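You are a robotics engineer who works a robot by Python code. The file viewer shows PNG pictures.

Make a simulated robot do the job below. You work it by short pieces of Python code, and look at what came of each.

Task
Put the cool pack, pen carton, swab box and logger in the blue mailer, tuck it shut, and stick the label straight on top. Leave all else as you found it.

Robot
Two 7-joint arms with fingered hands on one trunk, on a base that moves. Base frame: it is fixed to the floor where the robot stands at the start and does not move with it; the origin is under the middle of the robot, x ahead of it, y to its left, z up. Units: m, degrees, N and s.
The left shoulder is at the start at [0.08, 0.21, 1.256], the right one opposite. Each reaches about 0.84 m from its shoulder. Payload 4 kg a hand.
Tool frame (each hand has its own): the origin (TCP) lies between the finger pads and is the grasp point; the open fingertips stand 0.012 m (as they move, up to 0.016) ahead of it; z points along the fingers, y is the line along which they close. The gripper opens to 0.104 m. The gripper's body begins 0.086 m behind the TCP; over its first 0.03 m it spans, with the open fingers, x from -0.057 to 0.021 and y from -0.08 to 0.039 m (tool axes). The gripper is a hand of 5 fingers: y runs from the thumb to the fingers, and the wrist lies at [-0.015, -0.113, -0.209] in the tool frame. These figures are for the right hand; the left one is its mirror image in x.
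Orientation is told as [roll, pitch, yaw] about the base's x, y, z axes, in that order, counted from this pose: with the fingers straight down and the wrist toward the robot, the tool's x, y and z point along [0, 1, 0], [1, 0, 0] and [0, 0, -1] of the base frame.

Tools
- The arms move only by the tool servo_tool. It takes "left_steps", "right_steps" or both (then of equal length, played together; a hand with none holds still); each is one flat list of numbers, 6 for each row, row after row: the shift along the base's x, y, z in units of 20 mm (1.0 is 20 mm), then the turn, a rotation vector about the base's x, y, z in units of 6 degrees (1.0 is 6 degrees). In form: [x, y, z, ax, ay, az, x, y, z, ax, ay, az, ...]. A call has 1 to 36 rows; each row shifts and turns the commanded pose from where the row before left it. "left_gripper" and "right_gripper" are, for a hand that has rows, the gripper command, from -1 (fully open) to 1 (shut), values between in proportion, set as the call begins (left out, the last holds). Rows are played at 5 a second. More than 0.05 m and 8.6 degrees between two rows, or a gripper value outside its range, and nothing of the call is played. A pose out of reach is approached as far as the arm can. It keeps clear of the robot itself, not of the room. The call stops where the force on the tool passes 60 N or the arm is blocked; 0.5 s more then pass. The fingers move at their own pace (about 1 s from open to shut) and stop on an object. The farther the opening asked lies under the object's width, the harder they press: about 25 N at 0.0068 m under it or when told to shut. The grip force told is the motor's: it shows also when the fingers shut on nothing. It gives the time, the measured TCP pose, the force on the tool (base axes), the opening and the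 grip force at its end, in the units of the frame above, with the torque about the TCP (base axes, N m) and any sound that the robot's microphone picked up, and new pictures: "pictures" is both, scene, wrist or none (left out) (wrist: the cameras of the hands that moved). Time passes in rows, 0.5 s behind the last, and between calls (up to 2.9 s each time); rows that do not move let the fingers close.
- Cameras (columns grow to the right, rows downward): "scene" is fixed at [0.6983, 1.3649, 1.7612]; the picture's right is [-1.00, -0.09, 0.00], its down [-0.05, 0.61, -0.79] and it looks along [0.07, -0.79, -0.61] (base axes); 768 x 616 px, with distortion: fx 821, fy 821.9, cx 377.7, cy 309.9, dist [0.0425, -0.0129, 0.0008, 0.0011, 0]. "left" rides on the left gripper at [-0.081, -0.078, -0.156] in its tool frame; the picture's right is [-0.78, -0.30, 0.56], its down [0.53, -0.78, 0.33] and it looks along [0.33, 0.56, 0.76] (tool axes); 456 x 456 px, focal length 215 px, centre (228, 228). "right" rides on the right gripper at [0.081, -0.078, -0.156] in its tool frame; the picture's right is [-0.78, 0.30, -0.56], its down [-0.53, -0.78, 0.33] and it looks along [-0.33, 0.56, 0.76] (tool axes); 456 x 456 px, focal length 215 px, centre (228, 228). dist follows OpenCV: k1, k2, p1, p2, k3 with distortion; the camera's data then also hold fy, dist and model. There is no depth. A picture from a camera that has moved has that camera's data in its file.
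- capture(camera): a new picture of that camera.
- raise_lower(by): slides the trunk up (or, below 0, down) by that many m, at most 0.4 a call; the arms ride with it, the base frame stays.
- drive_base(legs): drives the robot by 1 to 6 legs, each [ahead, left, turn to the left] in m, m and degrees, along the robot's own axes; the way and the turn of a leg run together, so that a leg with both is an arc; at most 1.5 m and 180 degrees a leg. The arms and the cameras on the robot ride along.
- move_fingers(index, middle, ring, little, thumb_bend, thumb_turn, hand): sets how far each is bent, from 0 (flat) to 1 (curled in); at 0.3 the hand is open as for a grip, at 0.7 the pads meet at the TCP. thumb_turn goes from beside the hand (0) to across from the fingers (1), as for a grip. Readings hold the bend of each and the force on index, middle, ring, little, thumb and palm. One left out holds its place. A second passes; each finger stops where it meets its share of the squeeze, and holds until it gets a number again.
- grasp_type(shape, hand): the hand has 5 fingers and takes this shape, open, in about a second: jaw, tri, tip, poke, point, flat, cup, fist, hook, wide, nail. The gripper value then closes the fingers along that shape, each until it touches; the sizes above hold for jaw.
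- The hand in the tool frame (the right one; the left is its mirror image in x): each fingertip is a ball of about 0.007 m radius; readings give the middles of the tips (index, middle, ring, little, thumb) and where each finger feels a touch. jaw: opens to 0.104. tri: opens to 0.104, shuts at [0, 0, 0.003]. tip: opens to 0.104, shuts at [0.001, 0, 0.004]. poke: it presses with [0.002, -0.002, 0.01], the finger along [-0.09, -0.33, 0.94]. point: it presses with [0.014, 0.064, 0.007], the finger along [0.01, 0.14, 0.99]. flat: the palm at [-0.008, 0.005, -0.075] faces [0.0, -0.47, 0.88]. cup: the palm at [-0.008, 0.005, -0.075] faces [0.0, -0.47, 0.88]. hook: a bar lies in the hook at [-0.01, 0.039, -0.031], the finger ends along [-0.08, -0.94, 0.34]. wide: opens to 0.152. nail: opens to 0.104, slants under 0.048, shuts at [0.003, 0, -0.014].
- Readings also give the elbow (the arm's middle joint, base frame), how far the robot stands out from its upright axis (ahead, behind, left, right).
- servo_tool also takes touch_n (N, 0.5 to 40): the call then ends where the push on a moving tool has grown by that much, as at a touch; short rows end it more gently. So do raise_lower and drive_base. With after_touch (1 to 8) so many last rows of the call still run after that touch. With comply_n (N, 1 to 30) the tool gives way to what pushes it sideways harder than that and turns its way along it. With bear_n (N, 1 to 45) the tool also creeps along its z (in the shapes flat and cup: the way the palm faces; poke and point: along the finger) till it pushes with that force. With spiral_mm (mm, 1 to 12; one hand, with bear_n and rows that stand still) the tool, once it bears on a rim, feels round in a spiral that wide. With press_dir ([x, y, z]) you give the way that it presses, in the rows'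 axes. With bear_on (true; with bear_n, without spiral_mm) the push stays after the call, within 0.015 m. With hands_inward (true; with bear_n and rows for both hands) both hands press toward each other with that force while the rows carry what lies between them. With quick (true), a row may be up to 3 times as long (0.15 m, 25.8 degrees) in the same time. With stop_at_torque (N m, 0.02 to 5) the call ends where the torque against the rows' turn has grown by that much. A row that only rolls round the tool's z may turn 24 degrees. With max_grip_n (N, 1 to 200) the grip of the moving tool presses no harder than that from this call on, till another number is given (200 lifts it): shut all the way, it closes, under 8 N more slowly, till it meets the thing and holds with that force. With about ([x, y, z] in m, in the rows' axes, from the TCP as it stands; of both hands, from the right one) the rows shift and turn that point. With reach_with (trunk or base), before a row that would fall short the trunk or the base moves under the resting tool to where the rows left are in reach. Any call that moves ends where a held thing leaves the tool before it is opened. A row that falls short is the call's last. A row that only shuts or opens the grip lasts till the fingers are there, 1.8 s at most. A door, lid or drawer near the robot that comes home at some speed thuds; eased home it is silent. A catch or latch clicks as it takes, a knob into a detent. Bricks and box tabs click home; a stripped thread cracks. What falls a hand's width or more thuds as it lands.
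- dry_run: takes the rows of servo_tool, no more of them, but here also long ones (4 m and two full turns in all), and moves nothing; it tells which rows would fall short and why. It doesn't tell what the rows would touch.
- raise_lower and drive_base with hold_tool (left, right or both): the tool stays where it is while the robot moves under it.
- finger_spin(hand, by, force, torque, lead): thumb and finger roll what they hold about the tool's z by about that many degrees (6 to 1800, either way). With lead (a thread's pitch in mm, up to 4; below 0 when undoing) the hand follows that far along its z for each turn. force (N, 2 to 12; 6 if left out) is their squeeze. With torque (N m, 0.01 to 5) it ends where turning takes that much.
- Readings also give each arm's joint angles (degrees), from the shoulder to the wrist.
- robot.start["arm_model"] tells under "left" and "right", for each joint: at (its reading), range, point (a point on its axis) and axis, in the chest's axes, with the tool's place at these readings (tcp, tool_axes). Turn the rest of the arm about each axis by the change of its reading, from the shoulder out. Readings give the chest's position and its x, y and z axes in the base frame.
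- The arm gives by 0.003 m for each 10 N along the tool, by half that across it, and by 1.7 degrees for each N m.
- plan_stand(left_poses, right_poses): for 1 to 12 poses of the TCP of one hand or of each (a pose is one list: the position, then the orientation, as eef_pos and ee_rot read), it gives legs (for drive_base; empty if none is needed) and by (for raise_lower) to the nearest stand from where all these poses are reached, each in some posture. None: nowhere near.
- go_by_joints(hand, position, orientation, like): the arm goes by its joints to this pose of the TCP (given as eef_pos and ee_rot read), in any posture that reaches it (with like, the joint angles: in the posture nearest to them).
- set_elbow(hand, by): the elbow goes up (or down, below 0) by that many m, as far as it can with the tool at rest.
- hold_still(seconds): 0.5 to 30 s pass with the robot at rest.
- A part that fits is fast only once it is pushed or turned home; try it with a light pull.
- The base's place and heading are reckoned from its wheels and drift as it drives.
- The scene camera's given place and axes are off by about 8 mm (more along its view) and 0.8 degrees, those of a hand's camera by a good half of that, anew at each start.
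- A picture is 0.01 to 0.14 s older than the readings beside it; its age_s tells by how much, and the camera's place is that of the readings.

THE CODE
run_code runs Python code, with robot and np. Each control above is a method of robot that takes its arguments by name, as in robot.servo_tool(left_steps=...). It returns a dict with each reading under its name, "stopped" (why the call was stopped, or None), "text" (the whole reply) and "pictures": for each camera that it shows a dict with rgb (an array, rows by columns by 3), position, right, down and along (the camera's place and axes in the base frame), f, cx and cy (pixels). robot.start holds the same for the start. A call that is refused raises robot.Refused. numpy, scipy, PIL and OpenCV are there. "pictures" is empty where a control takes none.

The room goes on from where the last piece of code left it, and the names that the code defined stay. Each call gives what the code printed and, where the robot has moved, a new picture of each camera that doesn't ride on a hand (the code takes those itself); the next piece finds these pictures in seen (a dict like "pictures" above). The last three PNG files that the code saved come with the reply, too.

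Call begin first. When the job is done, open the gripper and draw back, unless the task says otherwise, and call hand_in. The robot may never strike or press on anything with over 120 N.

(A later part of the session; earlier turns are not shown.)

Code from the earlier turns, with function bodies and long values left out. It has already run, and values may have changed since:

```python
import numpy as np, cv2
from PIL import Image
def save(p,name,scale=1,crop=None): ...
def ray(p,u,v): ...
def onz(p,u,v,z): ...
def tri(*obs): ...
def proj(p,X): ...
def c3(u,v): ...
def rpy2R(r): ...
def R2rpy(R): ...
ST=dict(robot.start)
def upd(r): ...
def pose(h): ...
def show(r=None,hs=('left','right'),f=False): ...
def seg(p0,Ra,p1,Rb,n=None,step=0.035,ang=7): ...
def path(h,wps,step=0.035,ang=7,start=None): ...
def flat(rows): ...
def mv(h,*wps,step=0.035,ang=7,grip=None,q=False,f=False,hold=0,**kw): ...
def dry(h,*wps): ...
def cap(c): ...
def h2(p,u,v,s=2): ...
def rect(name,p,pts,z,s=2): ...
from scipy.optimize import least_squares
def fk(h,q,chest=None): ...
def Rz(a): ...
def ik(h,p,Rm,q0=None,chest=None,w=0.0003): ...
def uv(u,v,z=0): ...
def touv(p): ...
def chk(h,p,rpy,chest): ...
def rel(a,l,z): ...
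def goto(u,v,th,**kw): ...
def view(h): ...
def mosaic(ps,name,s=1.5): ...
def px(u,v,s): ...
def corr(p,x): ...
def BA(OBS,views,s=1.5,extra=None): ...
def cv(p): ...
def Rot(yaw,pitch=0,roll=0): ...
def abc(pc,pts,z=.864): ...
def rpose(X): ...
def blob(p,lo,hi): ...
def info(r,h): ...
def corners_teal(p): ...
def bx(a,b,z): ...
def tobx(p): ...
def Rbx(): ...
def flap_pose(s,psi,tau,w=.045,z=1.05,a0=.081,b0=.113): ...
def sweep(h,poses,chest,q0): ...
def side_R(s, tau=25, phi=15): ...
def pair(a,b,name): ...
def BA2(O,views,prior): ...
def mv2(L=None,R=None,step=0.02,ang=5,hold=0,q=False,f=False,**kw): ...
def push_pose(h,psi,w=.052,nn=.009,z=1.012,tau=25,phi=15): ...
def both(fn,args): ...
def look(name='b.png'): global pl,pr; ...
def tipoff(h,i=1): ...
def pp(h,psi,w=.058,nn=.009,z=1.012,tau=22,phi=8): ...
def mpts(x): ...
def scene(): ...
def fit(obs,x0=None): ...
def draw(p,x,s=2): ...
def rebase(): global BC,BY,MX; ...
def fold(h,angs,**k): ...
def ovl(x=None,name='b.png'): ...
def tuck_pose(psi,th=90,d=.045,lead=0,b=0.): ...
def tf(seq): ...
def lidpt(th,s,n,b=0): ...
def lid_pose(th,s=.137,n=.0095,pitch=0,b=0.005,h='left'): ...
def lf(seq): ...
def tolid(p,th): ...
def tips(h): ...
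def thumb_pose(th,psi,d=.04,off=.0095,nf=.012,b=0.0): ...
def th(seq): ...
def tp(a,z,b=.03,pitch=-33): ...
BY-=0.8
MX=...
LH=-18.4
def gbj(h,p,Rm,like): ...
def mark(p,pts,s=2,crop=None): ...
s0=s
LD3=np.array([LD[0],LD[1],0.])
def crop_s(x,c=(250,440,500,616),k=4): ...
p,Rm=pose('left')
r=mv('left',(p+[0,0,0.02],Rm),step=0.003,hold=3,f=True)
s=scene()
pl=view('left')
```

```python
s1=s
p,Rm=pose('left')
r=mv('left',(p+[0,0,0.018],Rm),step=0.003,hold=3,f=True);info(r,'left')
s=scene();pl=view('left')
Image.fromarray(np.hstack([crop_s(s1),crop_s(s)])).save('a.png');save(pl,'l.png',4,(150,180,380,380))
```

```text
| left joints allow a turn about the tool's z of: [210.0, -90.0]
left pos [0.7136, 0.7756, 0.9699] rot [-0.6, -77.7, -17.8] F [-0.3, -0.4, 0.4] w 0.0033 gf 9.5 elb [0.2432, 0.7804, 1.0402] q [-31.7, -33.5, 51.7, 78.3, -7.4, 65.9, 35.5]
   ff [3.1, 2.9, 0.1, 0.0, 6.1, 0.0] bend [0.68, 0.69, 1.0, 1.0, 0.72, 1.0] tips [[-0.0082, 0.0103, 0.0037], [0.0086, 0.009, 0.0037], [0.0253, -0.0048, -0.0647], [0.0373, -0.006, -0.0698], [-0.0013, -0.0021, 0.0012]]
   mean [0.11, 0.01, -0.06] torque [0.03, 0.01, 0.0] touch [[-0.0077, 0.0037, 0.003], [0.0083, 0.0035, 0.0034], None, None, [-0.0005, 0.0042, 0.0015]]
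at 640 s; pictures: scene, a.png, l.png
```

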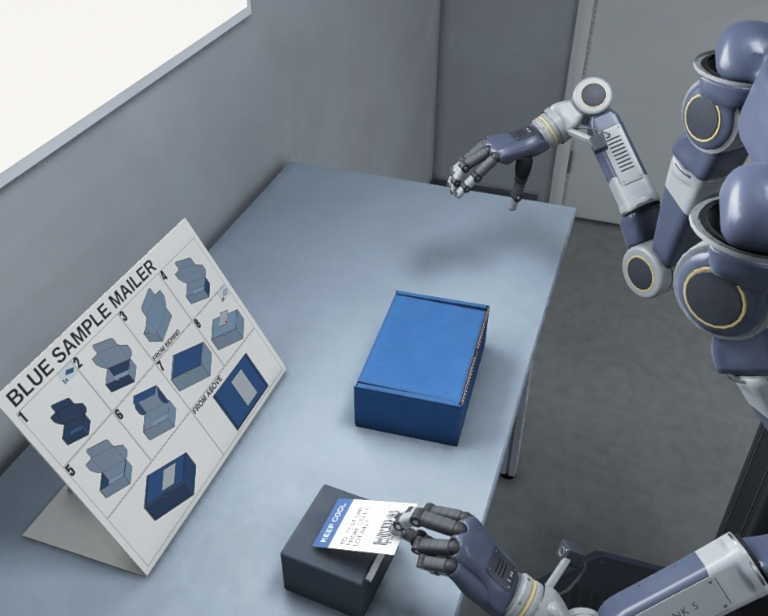

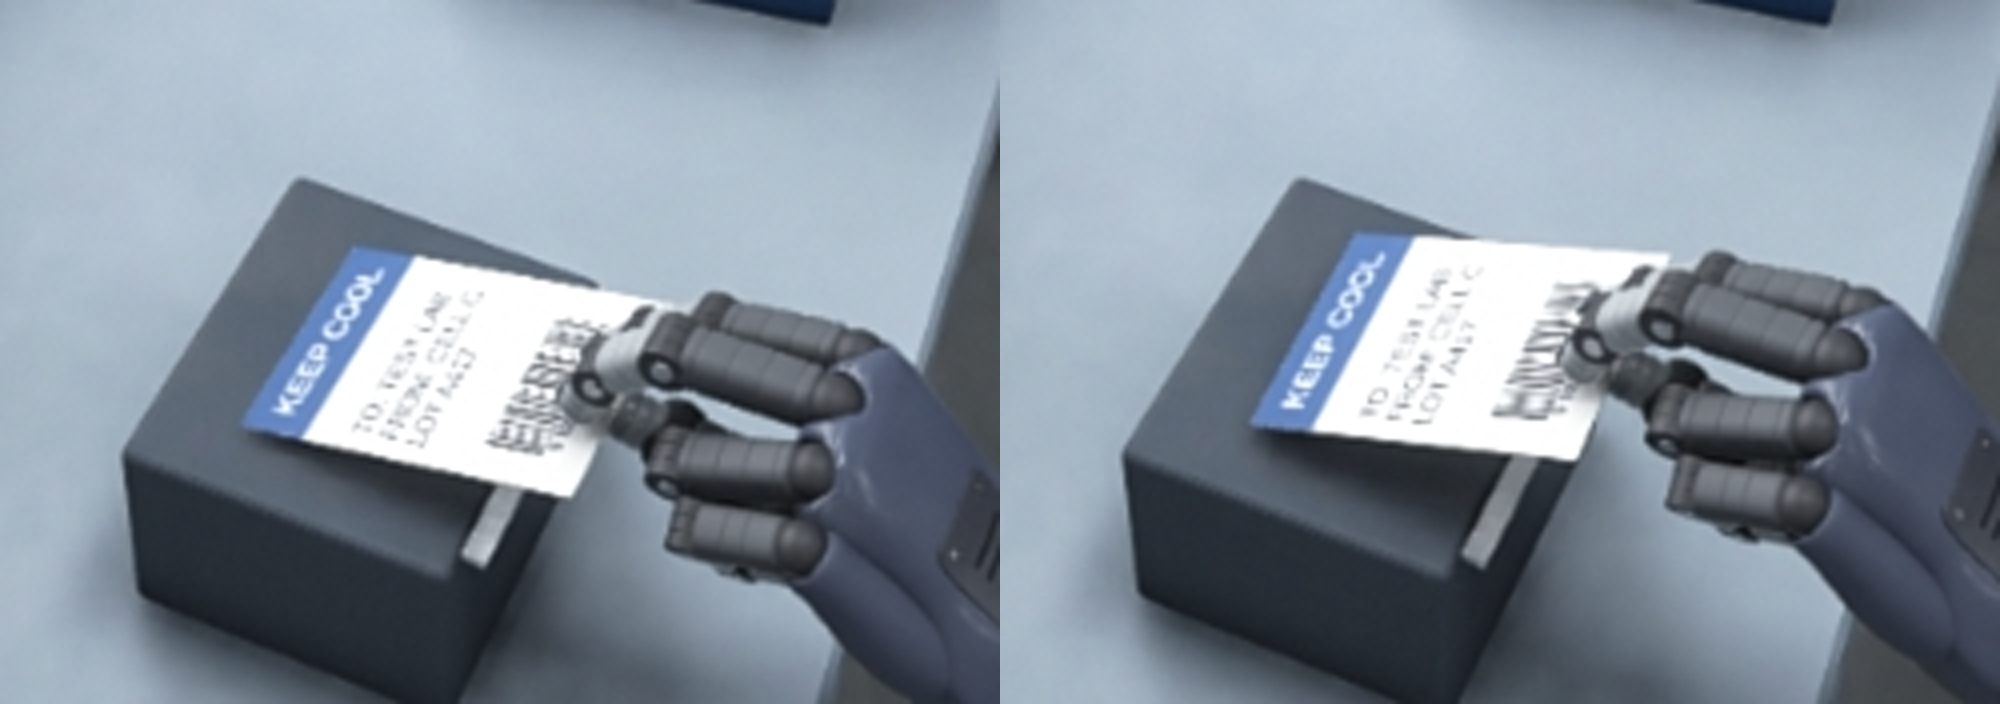

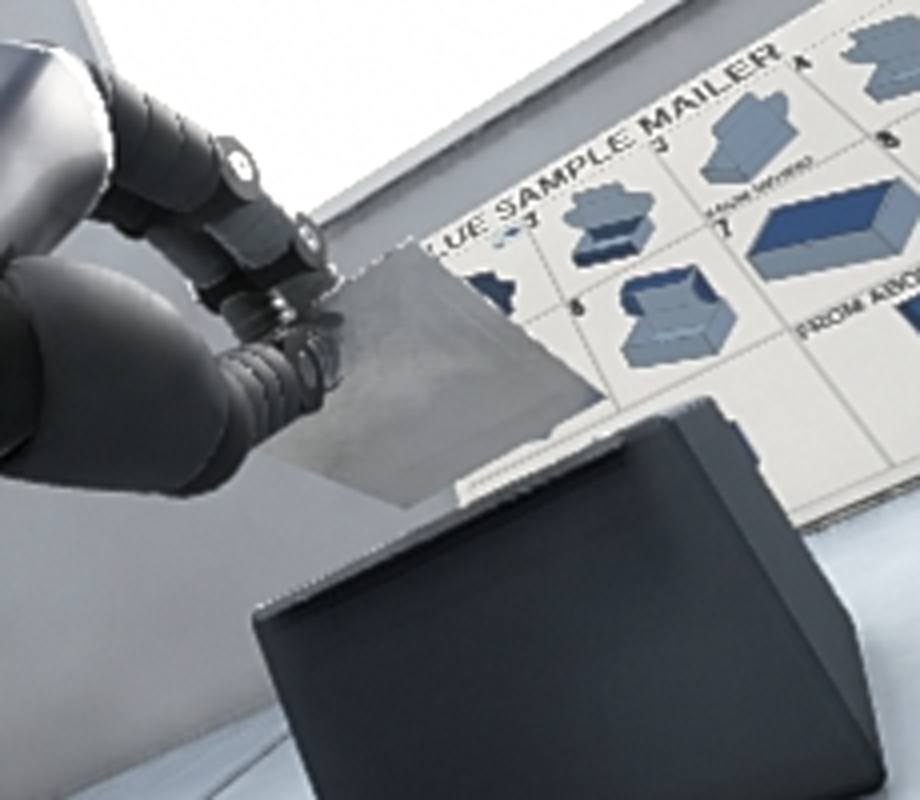

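```python
s1=s;pl1=pl
p,Rm=pose('left')
r=mv('left',(p+[0,0,0.03],Rm),step=0.004,hold=3,f=True);info(r,'left')
pl2=view('left')
r=upd(robot.hold_still(seconds=4))
s=scene();pl=view('left')
save(s,'a.png',8,(295,465,435,570))
Image.fromarray(np.hstack([crop_s(x,(200,220,330,330),5) for x in (pl1,pl2,pl)])).save('l.png')
```

```text
| left joints allow a turn about the tool's z of: [210.0, -80.0]
left pos [0.7125, 0.7756, 0.999] rot [-0.6, -77.7, -17.8] F [0.4, 0.5, 0.8] w 0.0028 gf 9.2 elb [0.2294, 0.786, 1.0464] q [-29.9, -36.3, 51.0, 85.3, -6.8, 61.6, 37.2]
   ff [2.8, 2.8, 0.0, 0.0, 5.6, 0.1] bend [0.69, 0.69, 1.0, 1.0, 0.72, 1.0] tips [[-0.0082, 0.0103, 0.0037], [0.0087, 0.0091, 0.0029], [0.0253, -0.0048, -0.0647], [0.0373, -0.006, -0.0698], [-0.0013, -0.0021, 0.0012]]
   mean [0.1, -0.02, -0.3] torque [0.0, 0.0, 0.01] touch [[-0.0075, 0.0033, 0.003], [0.0074, 0.0039, 0.0019], None, None, [0.0002, 0.0034, 0.0022]]
at 648 s; pictures: scene, a.png, l.png
```

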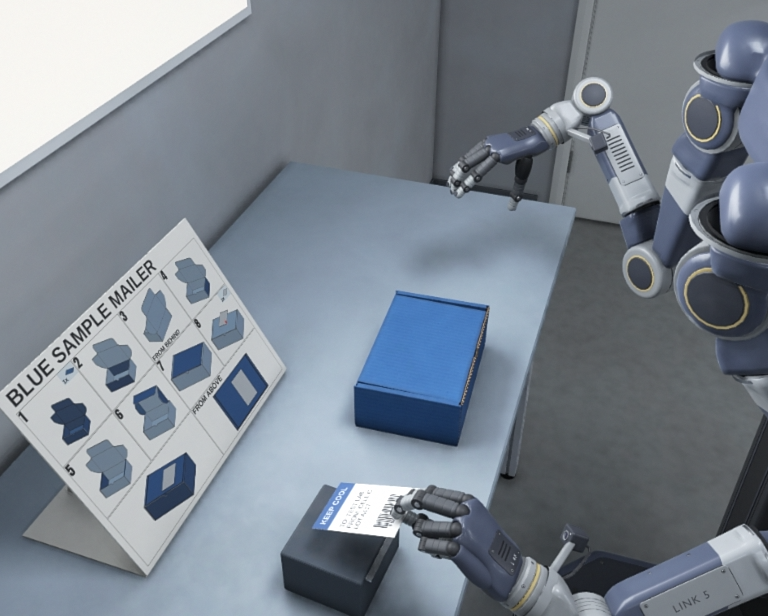

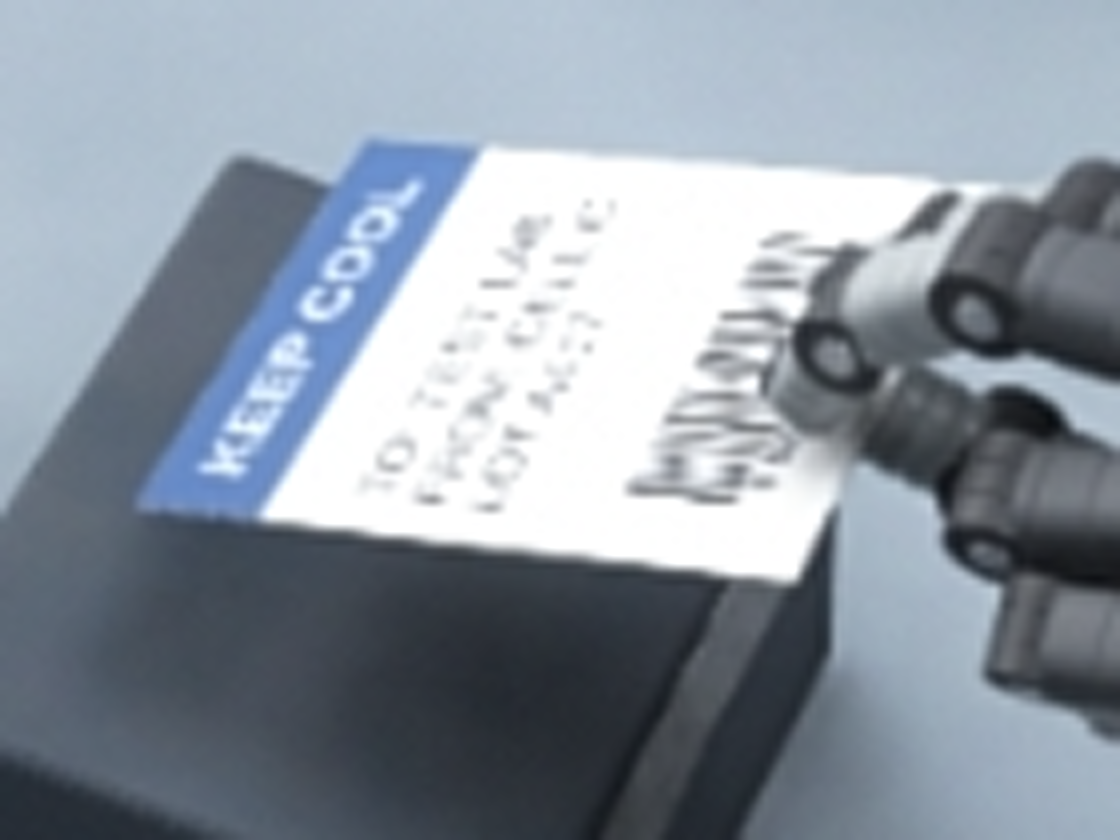

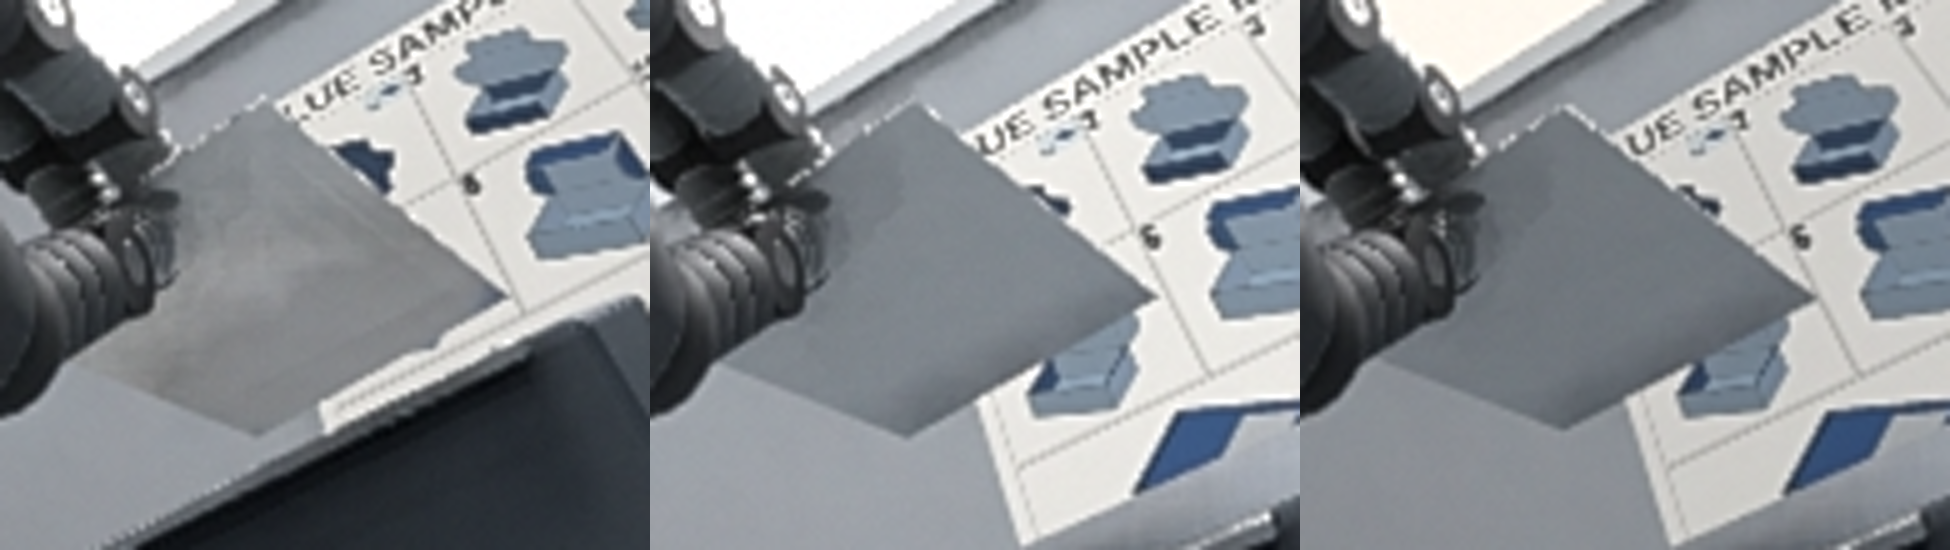

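```python
LL,LW=0.115,0.078
LP={'NR':np.array([0,-LW/2,0]),'NL':np.array([0,LW/2,0]),'FR':np.array([LL,-LW/2,0]),'FL':np.array([LL,LW/2,0])}
from scipy.spatial.transform import Rotation as RR
def cp(u,v,o,k): return np.array([o[0]+(u+.5)/k-.5,o[1]+(v+.5)/k-.5])
def lab(x): 
    R=RR.from_euler('ZYX',x[3:],degrees=True).as_matrix();return {n:x[:3]+R@v for n,v in LP.items()},R
def fitlab(obs,x0):
    def f(x):
        M,_=lab(x);res=[]
        for p,d in obs:
            c=cv(p)
            for n,q in d.items(): res+=list(proj(c,M[n])-q)
        return np.r_[res,(x-x0)/np.array([.03,.03,.03,30,30,30])]
    s_=least_squares(f,x0,x_scale=[.001]*3+[1]*3);print('label',s_.x.round(4),'res',s_.fun[:-6].round(1));return s_.x
p,Rm=pose('left')
oL={'NR':cp(263,104,(200,220),5),'FR':cp(516,297,(200,220),5),'FL':cp(262,430,(200,220),5)}
oS={'FR':cp(365,138,(295,465),8),'FL':cp(135,508,(295,465),8),'NL':cp(797,583,(295,465),8)}
x=fitlab([(pl,oL),(s,oS)],np.r_[p-LD3*0.008,LH,20,0])
M,Rl=lab(x);print('near centre in tool',Rm.T@(x[:3]-p),'R in tool',(Rm.T@Rl).round(3))
print('contact in label',Rl.T@(p+Rm@np.array([0,.0036,.0025])-x[:3]))
x2=fitlab([(pl,oL)],x);x3=fitlab([(s,oS)],x)
for z,pt in ((1.0,-78),(0.975,-78),(0.955,-70),(0.955,-60),(0.955,-50)):
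    print(z,pt);dry('left',(bx(-.045,-.019,z),Rot(BY,pt)))
```

```text
label [  0.7087   0.7782   1.0004 -19.3393  20.688   -1.1292] res [-0.1  0.4  0.2  0.3 -1.1  1.2  0.3 -1.1 -0.1 -0.6 -0.  -0.4]
near centre in tool [ 0.0013  0.0004 -0.0047] R in tool [[-0.015  1.     0.012]
 [-0.146 -0.014  0.989]
 [ 0.989  0.013  0.146]]
contact in label [ 0.0067 -0.0013  0.0042]
label [  0.7167   0.7777   1.0031 -19.7561  21.6851  -0.8553] res [-0.   0.   0.  -0.  -0.1  0. ]
label [  0.7088   0.7762   0.9967 -18.9821  20.4949  -0.5166] res [ 0.1 -0.  -0.1  0.   0.  -0. ]
1.0 -78
every row is in reach
left fingertips at the last pose, as now bent (base frame): [[0.66, 0.367, 1.008], [0.664, 0.384, 1.008], [0.597, 0.412, 1.009], [0.594, 0.424, 1.01], [0.658, 0.375, 0.998]]
0.975 -78
every row is in reach
left fingertips at the last pose, as now bent (base frame): [[0.66, 0.367, 0.983], [0.664, 0.384, 0.983], [0.597, 0.412, 0.984], [0.594, 0.424, 0.985], [0.658, 0.375, 0.973]]
0.955 -70
every row is in reach
left fingertips at the last pose, as now bent (base frame): [[0.661, 0.366, 0.962], [0.665, 0.384, 0.962], [0.599, 0.412, 0.972], [0.596, 0.424, 0.974], [0.658, 0.375, 0.952]]
0.955 -60
every row is in reach
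left fingertips at the last pose, as now bent (base frame): [[0.662, 0.366, 0.961], [0.666, 0.384, 0.961], [0.603, 0.411, 0.983], [0.601, 0.423, 0.986], [0.657, 0.375, 0.952]]
0.955 -50
every row is in reach
left fingertips at the last pose, as now bent (base frame): [[0.663, 0.366, 0.96], [0.667, 0.384, 0.959], [0.609, 0.41, 0.993], [0.607, 0.422, 0.996], [0.657, 0.375, 0.952]]
at 650 s; pictures: scene
```

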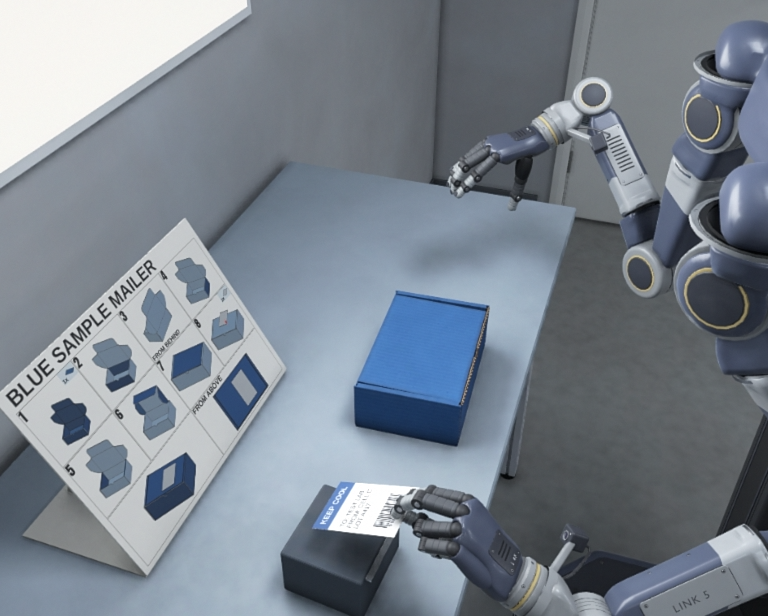

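```python
RP=Rot(BY+60,-8)
dry('right',(bx(0.045,-0.09,1.06),RP),(bx(0.045,-0.019,0.95),RP))
r=upd(robot.grasp_type(shape='poke',hand='right'))
r=mv('right',(bx(0.045,-0.085,1.07),RP),f=True)
RLp=Rot(BY+1.4,-78)
r=mv('left',(pose('left')[0]+[0,0,0.015],pose('left')[1]),(bx(-0.047,-0.019,1.012),RLp),step=0.014,ang=2,hold=2,f=True);info(r,'left')
look('s1.png');s=scene();save(s,'a.png',5,(330,250,550,450))
```

```text
every row is in reach
right fingertips at the last pose, as now bent (base frame): [[0.779, 0.412, 0.955], [0.792, 0.401, 0.954], [0.805, 0.391, 0.958], [0.813, 0.377, 0.977], [0.708, 0.318, 0.941]]
  | right joints allow a turn about the tool's z of: [90.0, -150.0]
right pos [0.7326, 0.2979, 1.0697] rot [0.1, -7.9, 50.0] F [0.5, 0.3, 0.8] w 0.0 gf 0.0 elb [0.452, 0.1672, 1.0405] q [17.7, 40.1, -22.0, 97.5, 51.9, -98.7, -33.1]
   ff [0.1, 0.0, 0.1, 0.1, 0.0, 0.0] bend [0.75, 0.93, 0.95, 0.96, 1.0, 0.86] tips [[0.0055, -0.0133, -0.0025], [-0.0092, -0.004, -0.047], [-0.0251, -0.007, -0.0548], [-0.0372, -0.0091, -0.0613], [0.0164, 0.0079, -0.039]]
  | left joints allow a turn about the tool's z of: [240.0, 0.0]
left pos [0.6546, 0.3773, 1.0113] rot [1.1, -78.1, -9.4] F [0.2, 0.2, 0.9] w 0.001 gf 8.7 elb [0.2293, 0.6321, 1.0283] q [31.8, -29.8, -61.8, 83.6, 14.8, 58.8, -44.9]
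   ff [3.4, 3.0, 0.1, 0.0, 6.2, 0.0] bend [0.68, 0.69, 1.0, 1.0, 0.7, 1.0] tips [[-0.0081, 0.0085, 0.004], [0.0091, 0.0084, 0.0041], [0.0253, -0.0048, -0.0647], [0.0373, -0.006, -0.0698], [-0.0009, -0.0023, 0.0025]]
   mean [0.29, 0.19, 0.42] torque [0.0, 0.01, -0.01] touch [[-0.0072, 0.0038, 0.0034], [0.0076, 0.0044, 0.0036], None, None, [-0.0005, 0.0037, 0.003]]
at 663 s; pictures: scene, s1.png, a.png
```

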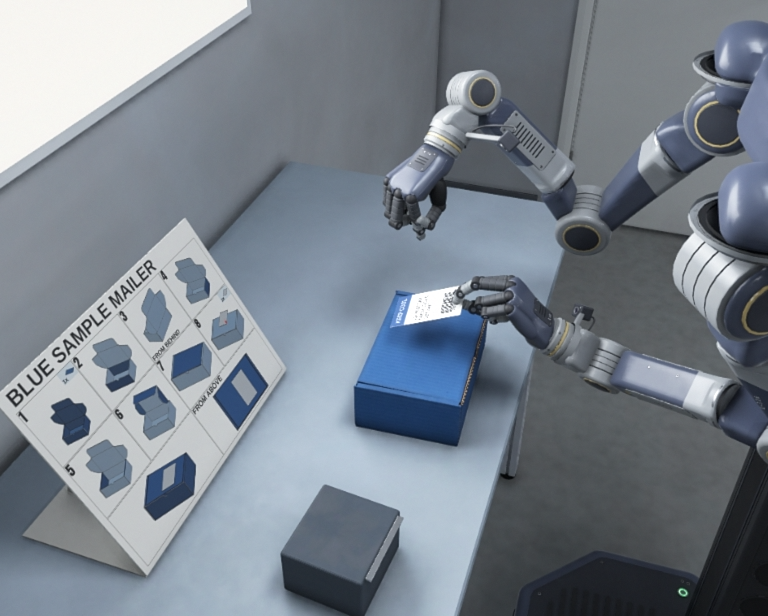

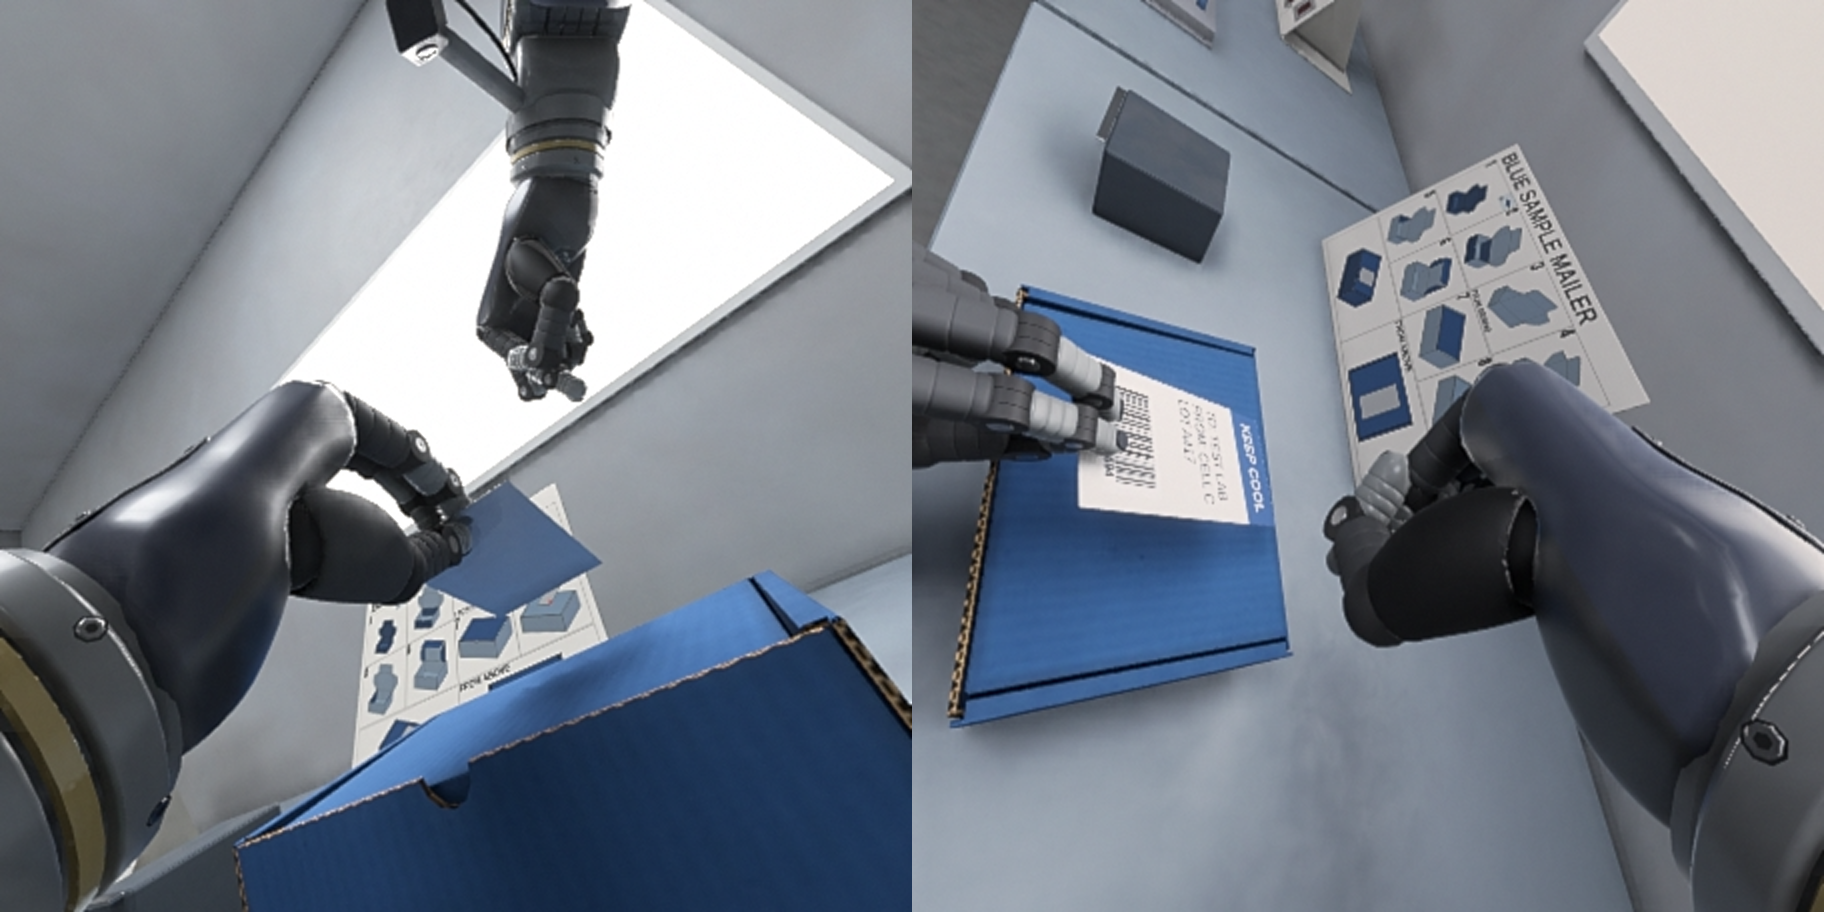

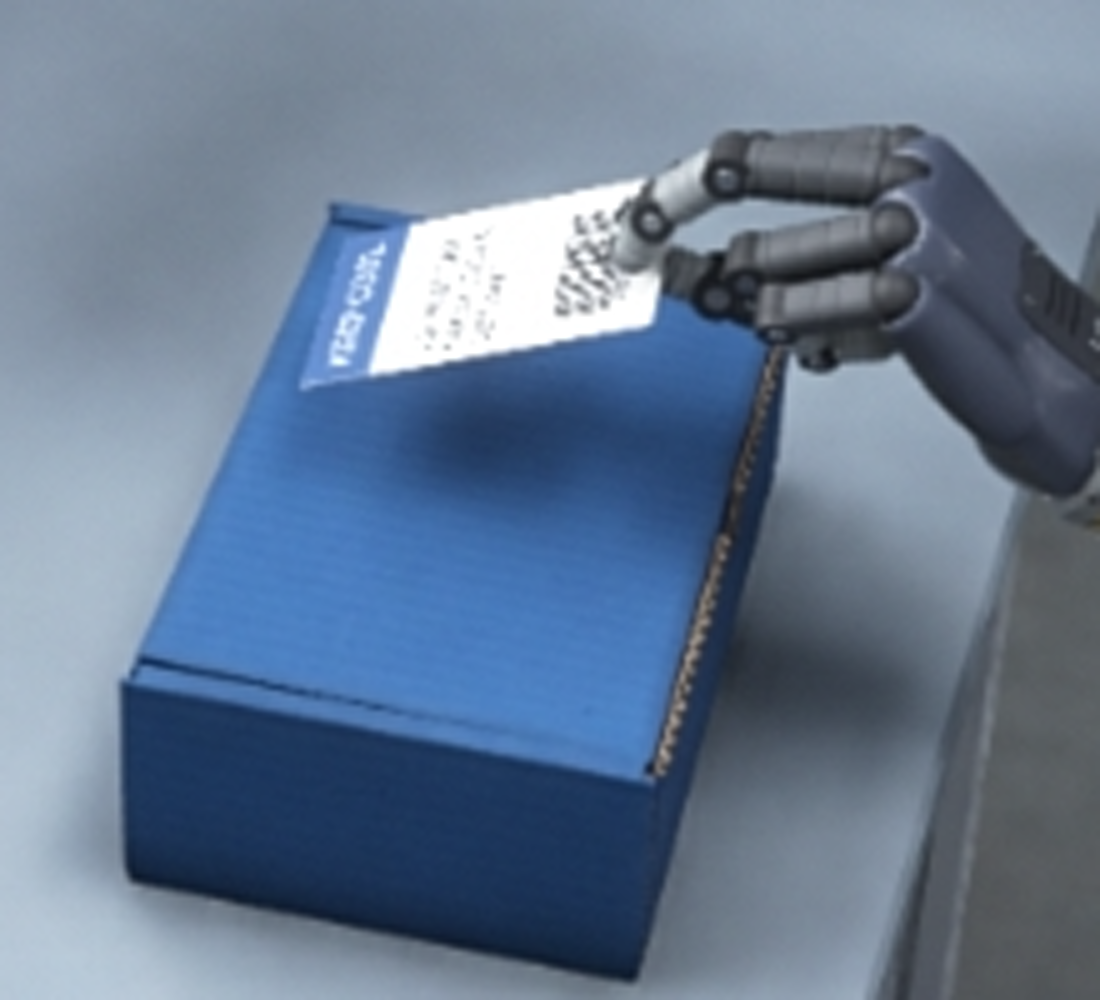

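```python
save(pr,'r.png',6,(10,130,210,375));save(pl,'l.png',6,(200,230,320,320))
print(MX)
```

```text
[ 0.   0.   0.  -1.5 90.  90.  90. ]
at 663 s; pictures: r.png, l.png
```

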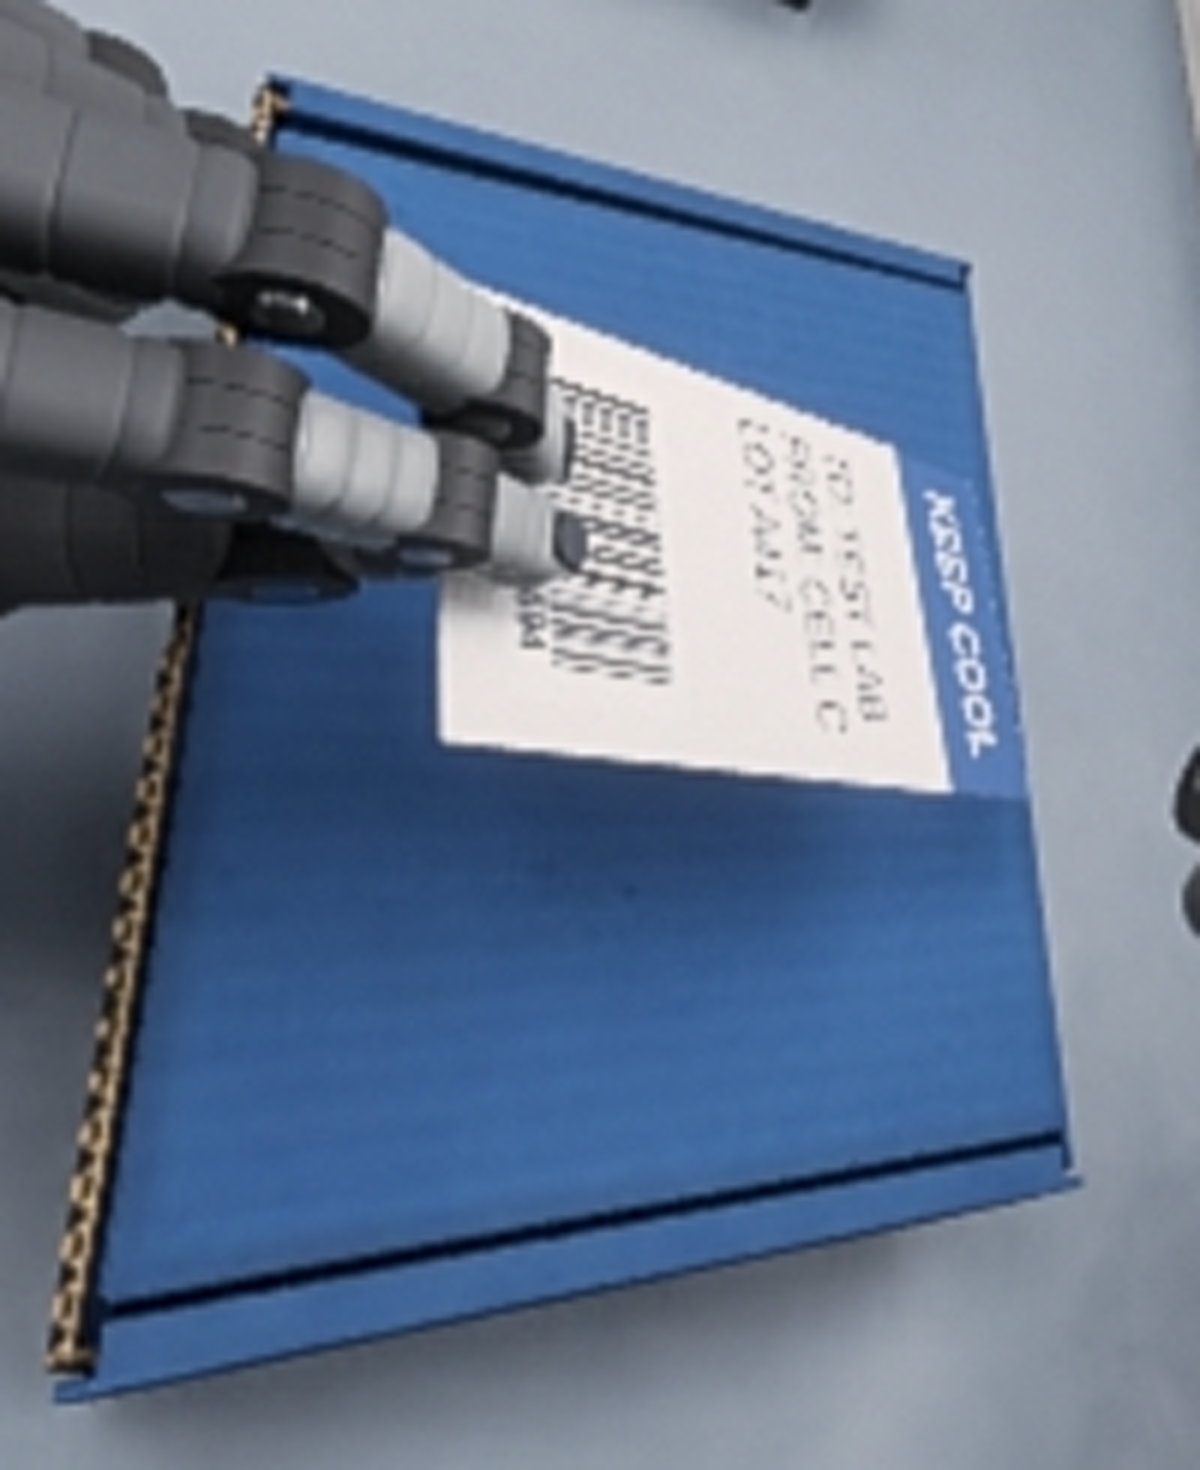

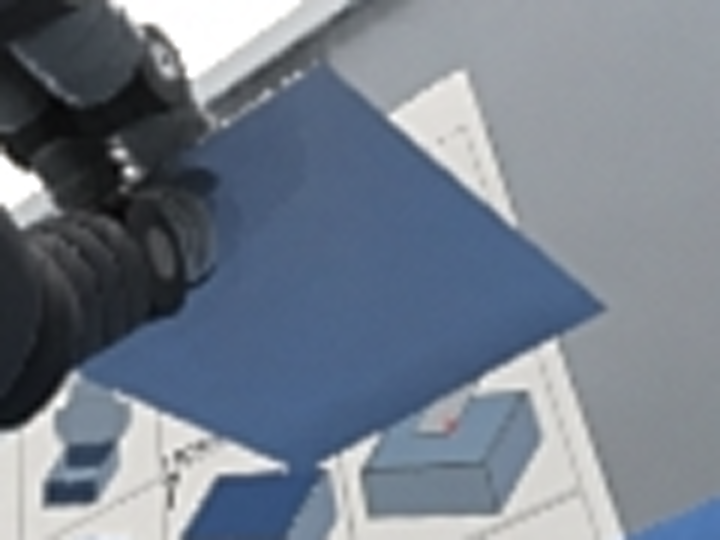

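```python
LL,LW=0.155,0.108
def labp(x,fs=0.0945):
    R=RR.from_euler('ZYX',x[3:6],degrees=True).as_matrix();P=dict(LP);P['SR']=np.array([fs,-.039,0]);P['SL']=np.array([fs,.039,0])
    return {n:x[:3]+R@v for n,v in P.items()}
def jfit(obs,x0):
    # x: label pose in box frame (6), stripe, box offset (3), camera turn (3 each)
    n=len(obs);z0=np.r_[x0,0.0945,0,0,0,np.zeros(3*n)];sg=np.r_[[.03]*3,[30]*3,.003,.005,.005,2,[0.3]*(3*n)]
    def f(z):
        M=mpts([*z[7:10],-1.5,90,90,90]);res=[]
        for k,v in labp(z[:6],z[6]).items(): M[k]=bx(*(Rz(z[9])@v+[z[7],z[8],0]))
        for i,(p,d) in enumerate(obs):
            c=dict(cv(p));Q=RR.from_rotvec(z[10+3*i:13+3*i],degrees=True).as_matrix()
            for k in('right','down','along'): c[k]=Q@np.array(c[k])
            for k,q in d.items(): res+=list((proj(c,M[k])-q)*2)
        return np.r_[res,(z-z0)/sg]
    s_=least_squares(f,z0,x_scale=sg,loss='soft_l1');z=s_.x
    print('label in box frame',z[:6].round(4),'stripe',z[6].round(4),'box',z[7:10].round(4),'res',(s_.fun[:-len(z)]/2).round(1))
    print({k:v.round(4).tolist() for k,v in labp(z[:6]).items() if k[0]!='S'});return z
def C(o,k,**d): return {n:cp(*q,o,k) for n,q in d.items()}
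oR=C((10,130),6,NR=(440,742),SR=(953,793),SL=(893,447),FR=(1027,800),FRt=(55,1403),BRt=(1083,1186),BLt=(972,264),FLt=(270,73))
oL=C((200,230),6,NR=(325,60),FR=(608,307),FL=(300,476),NL=(72,374))
oS=C((330,250),5,FL=(302,390),SL=(371,375),NL=(652,325),SR=(413,223),BLt=(122,681),FLt=(655,785),BLb=(127,880),FLb=(637,982),BRt=(332,204))
z=jfit([(pr,oR),(pl,oL),(s,oS)],np.array([-.052,-.019,1.012,0,25,0]))
z1=jfit([(pr,oR),(s,oS)],z[:6])
print(tobx(pose('left')[0]))
```

```text
label in box frame [-0.0518 -0.0196  1.0152  3.0723 20.793  -1.9455] stripe 0.0913 box [ 0.0012 -0.      0.147 ] res [ -0.2  -0.2  -0.    0.   -0.2  -0.2   1.7   0.3   0.3  -1.2  -1.4  -0.1  -1.1   0.7   0.1   0.4   0.6  -0.    0.2  -0.3   0.    1.3 -23.   -7.3  -0.7  -0.3
  -0.3   0.3   0.1   0.8  -0.1   0.2   0.9  -0.1  -0.4  -1.1   0.7  -0.2  -0.1  -0.4   0.2   1.2]
{'NR': [-0.0493, -0.0585, 1.0165], 'NL': [-0.0544, 0.0193, 1.014], 'FR': [0.0581, -0.0528, 0.9756], 'FL': [0.0529, 0.025, 0.9732]}
label in box frame [-0.0518 -0.0198  1.0177  3.1961 22.0992 -1.8777] stripe 0.0918 box [-0.0002 -0.0017  0.1979] res [-0.2 -0.2  0.1  0.3 -0.2 -0.4  1.4  0.6  0.3 -0.5 -1.1  0.2 -0.7  0.2 -0.   0.2 -0.1 -0.  -0.1  0.4  0.2 -0.3 -0.1  0.4  0.8 -0.  -0.5 -0.8  0.5 -0.1 -0.4
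 -0.2 -0.   1.5]
{'NR': [-0.0491, -0.0587, 1.0189], 'NL': [-0.0544, 0.0191, 1.0165], 'FR': [0.0572, -0.0528, 0.9756], 'FL': [0.0519, 0.025, 0.9732]}
[-0.047  -0.0193  1.0113]
at 663 s; pictures: none, as the robot has not moved
```

```python
def adjust(z,tgt,dyaw,droll,step=0.006):
    p,Rm=pose('left');c=bx(*(Rz(z[9])@z[:3]+[z[7],z[8],0]));t=bx(*(Rz(z[9])@np.array(tgt)+[z[7],z[8],0]))
    Q=Rz(dyaw)@RR.from_rotvec(Rz(BY)@[droll,0,0],degrees=True).as_matrix()
    return mv('left',(t+Q@(p-c),Q@Rm),step=step,ang=1,hold=2,f=True)
zz=z.copy();zz[2]=1.016
r=adjust(zz,[-0.049,-0.019,0.986],-3.4,1.9)
print(ST['right_bend'],ST['right_fingertips'])
pl,pr=view('left'),view('right');s=scene()
save(pr,'r.png',6,(10,130,210,375));save(pl,'l.png',6,(200,230,320,320));save(s,'a.png',5,(330,250,550,450))
```

```text
| left joints allow a turn about the tool's z of: [250.0, -10.0]
left pos [0.6571, 0.3773, 0.9812] rot [10.9, -78.1, -22.5] F [-0.8, -0.4, -0.4] w 0.001 gf 9.1 elb [0.2434, 0.6455, 1.0189] q [28.8, -25.8, -58.5, 78.7, 13.8, 60.0, -40.8]
   ff [3.3, 3.0, 0.1, 0.0, 6.3, 0.1] bend [0.68, 0.69, 1.0, 1.0, 0.7, 1.0] tips [[-0.0081, 0.0085, 0.004], [0.0091, 0.0084, 0.0041], [0.0253, -0.0048, -0.0647], [0.0373, -0.006, -0.0698], [-0.0009, -0.0023, 0.0025]]
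[0.75, 0.93, 0.95, 0.96, 1.0, 0.86] [[0.0055, -0.0133, -0.0025], [-0.0092, -0.004, -0.047], [-0.0251, -0.007, -0.0548], [-0.0372, -0.0091, -0.0613], [0.0164, 0.0079, -0.039]]
at 665 s; pictures: scene, r.png, l.png, a.png
```

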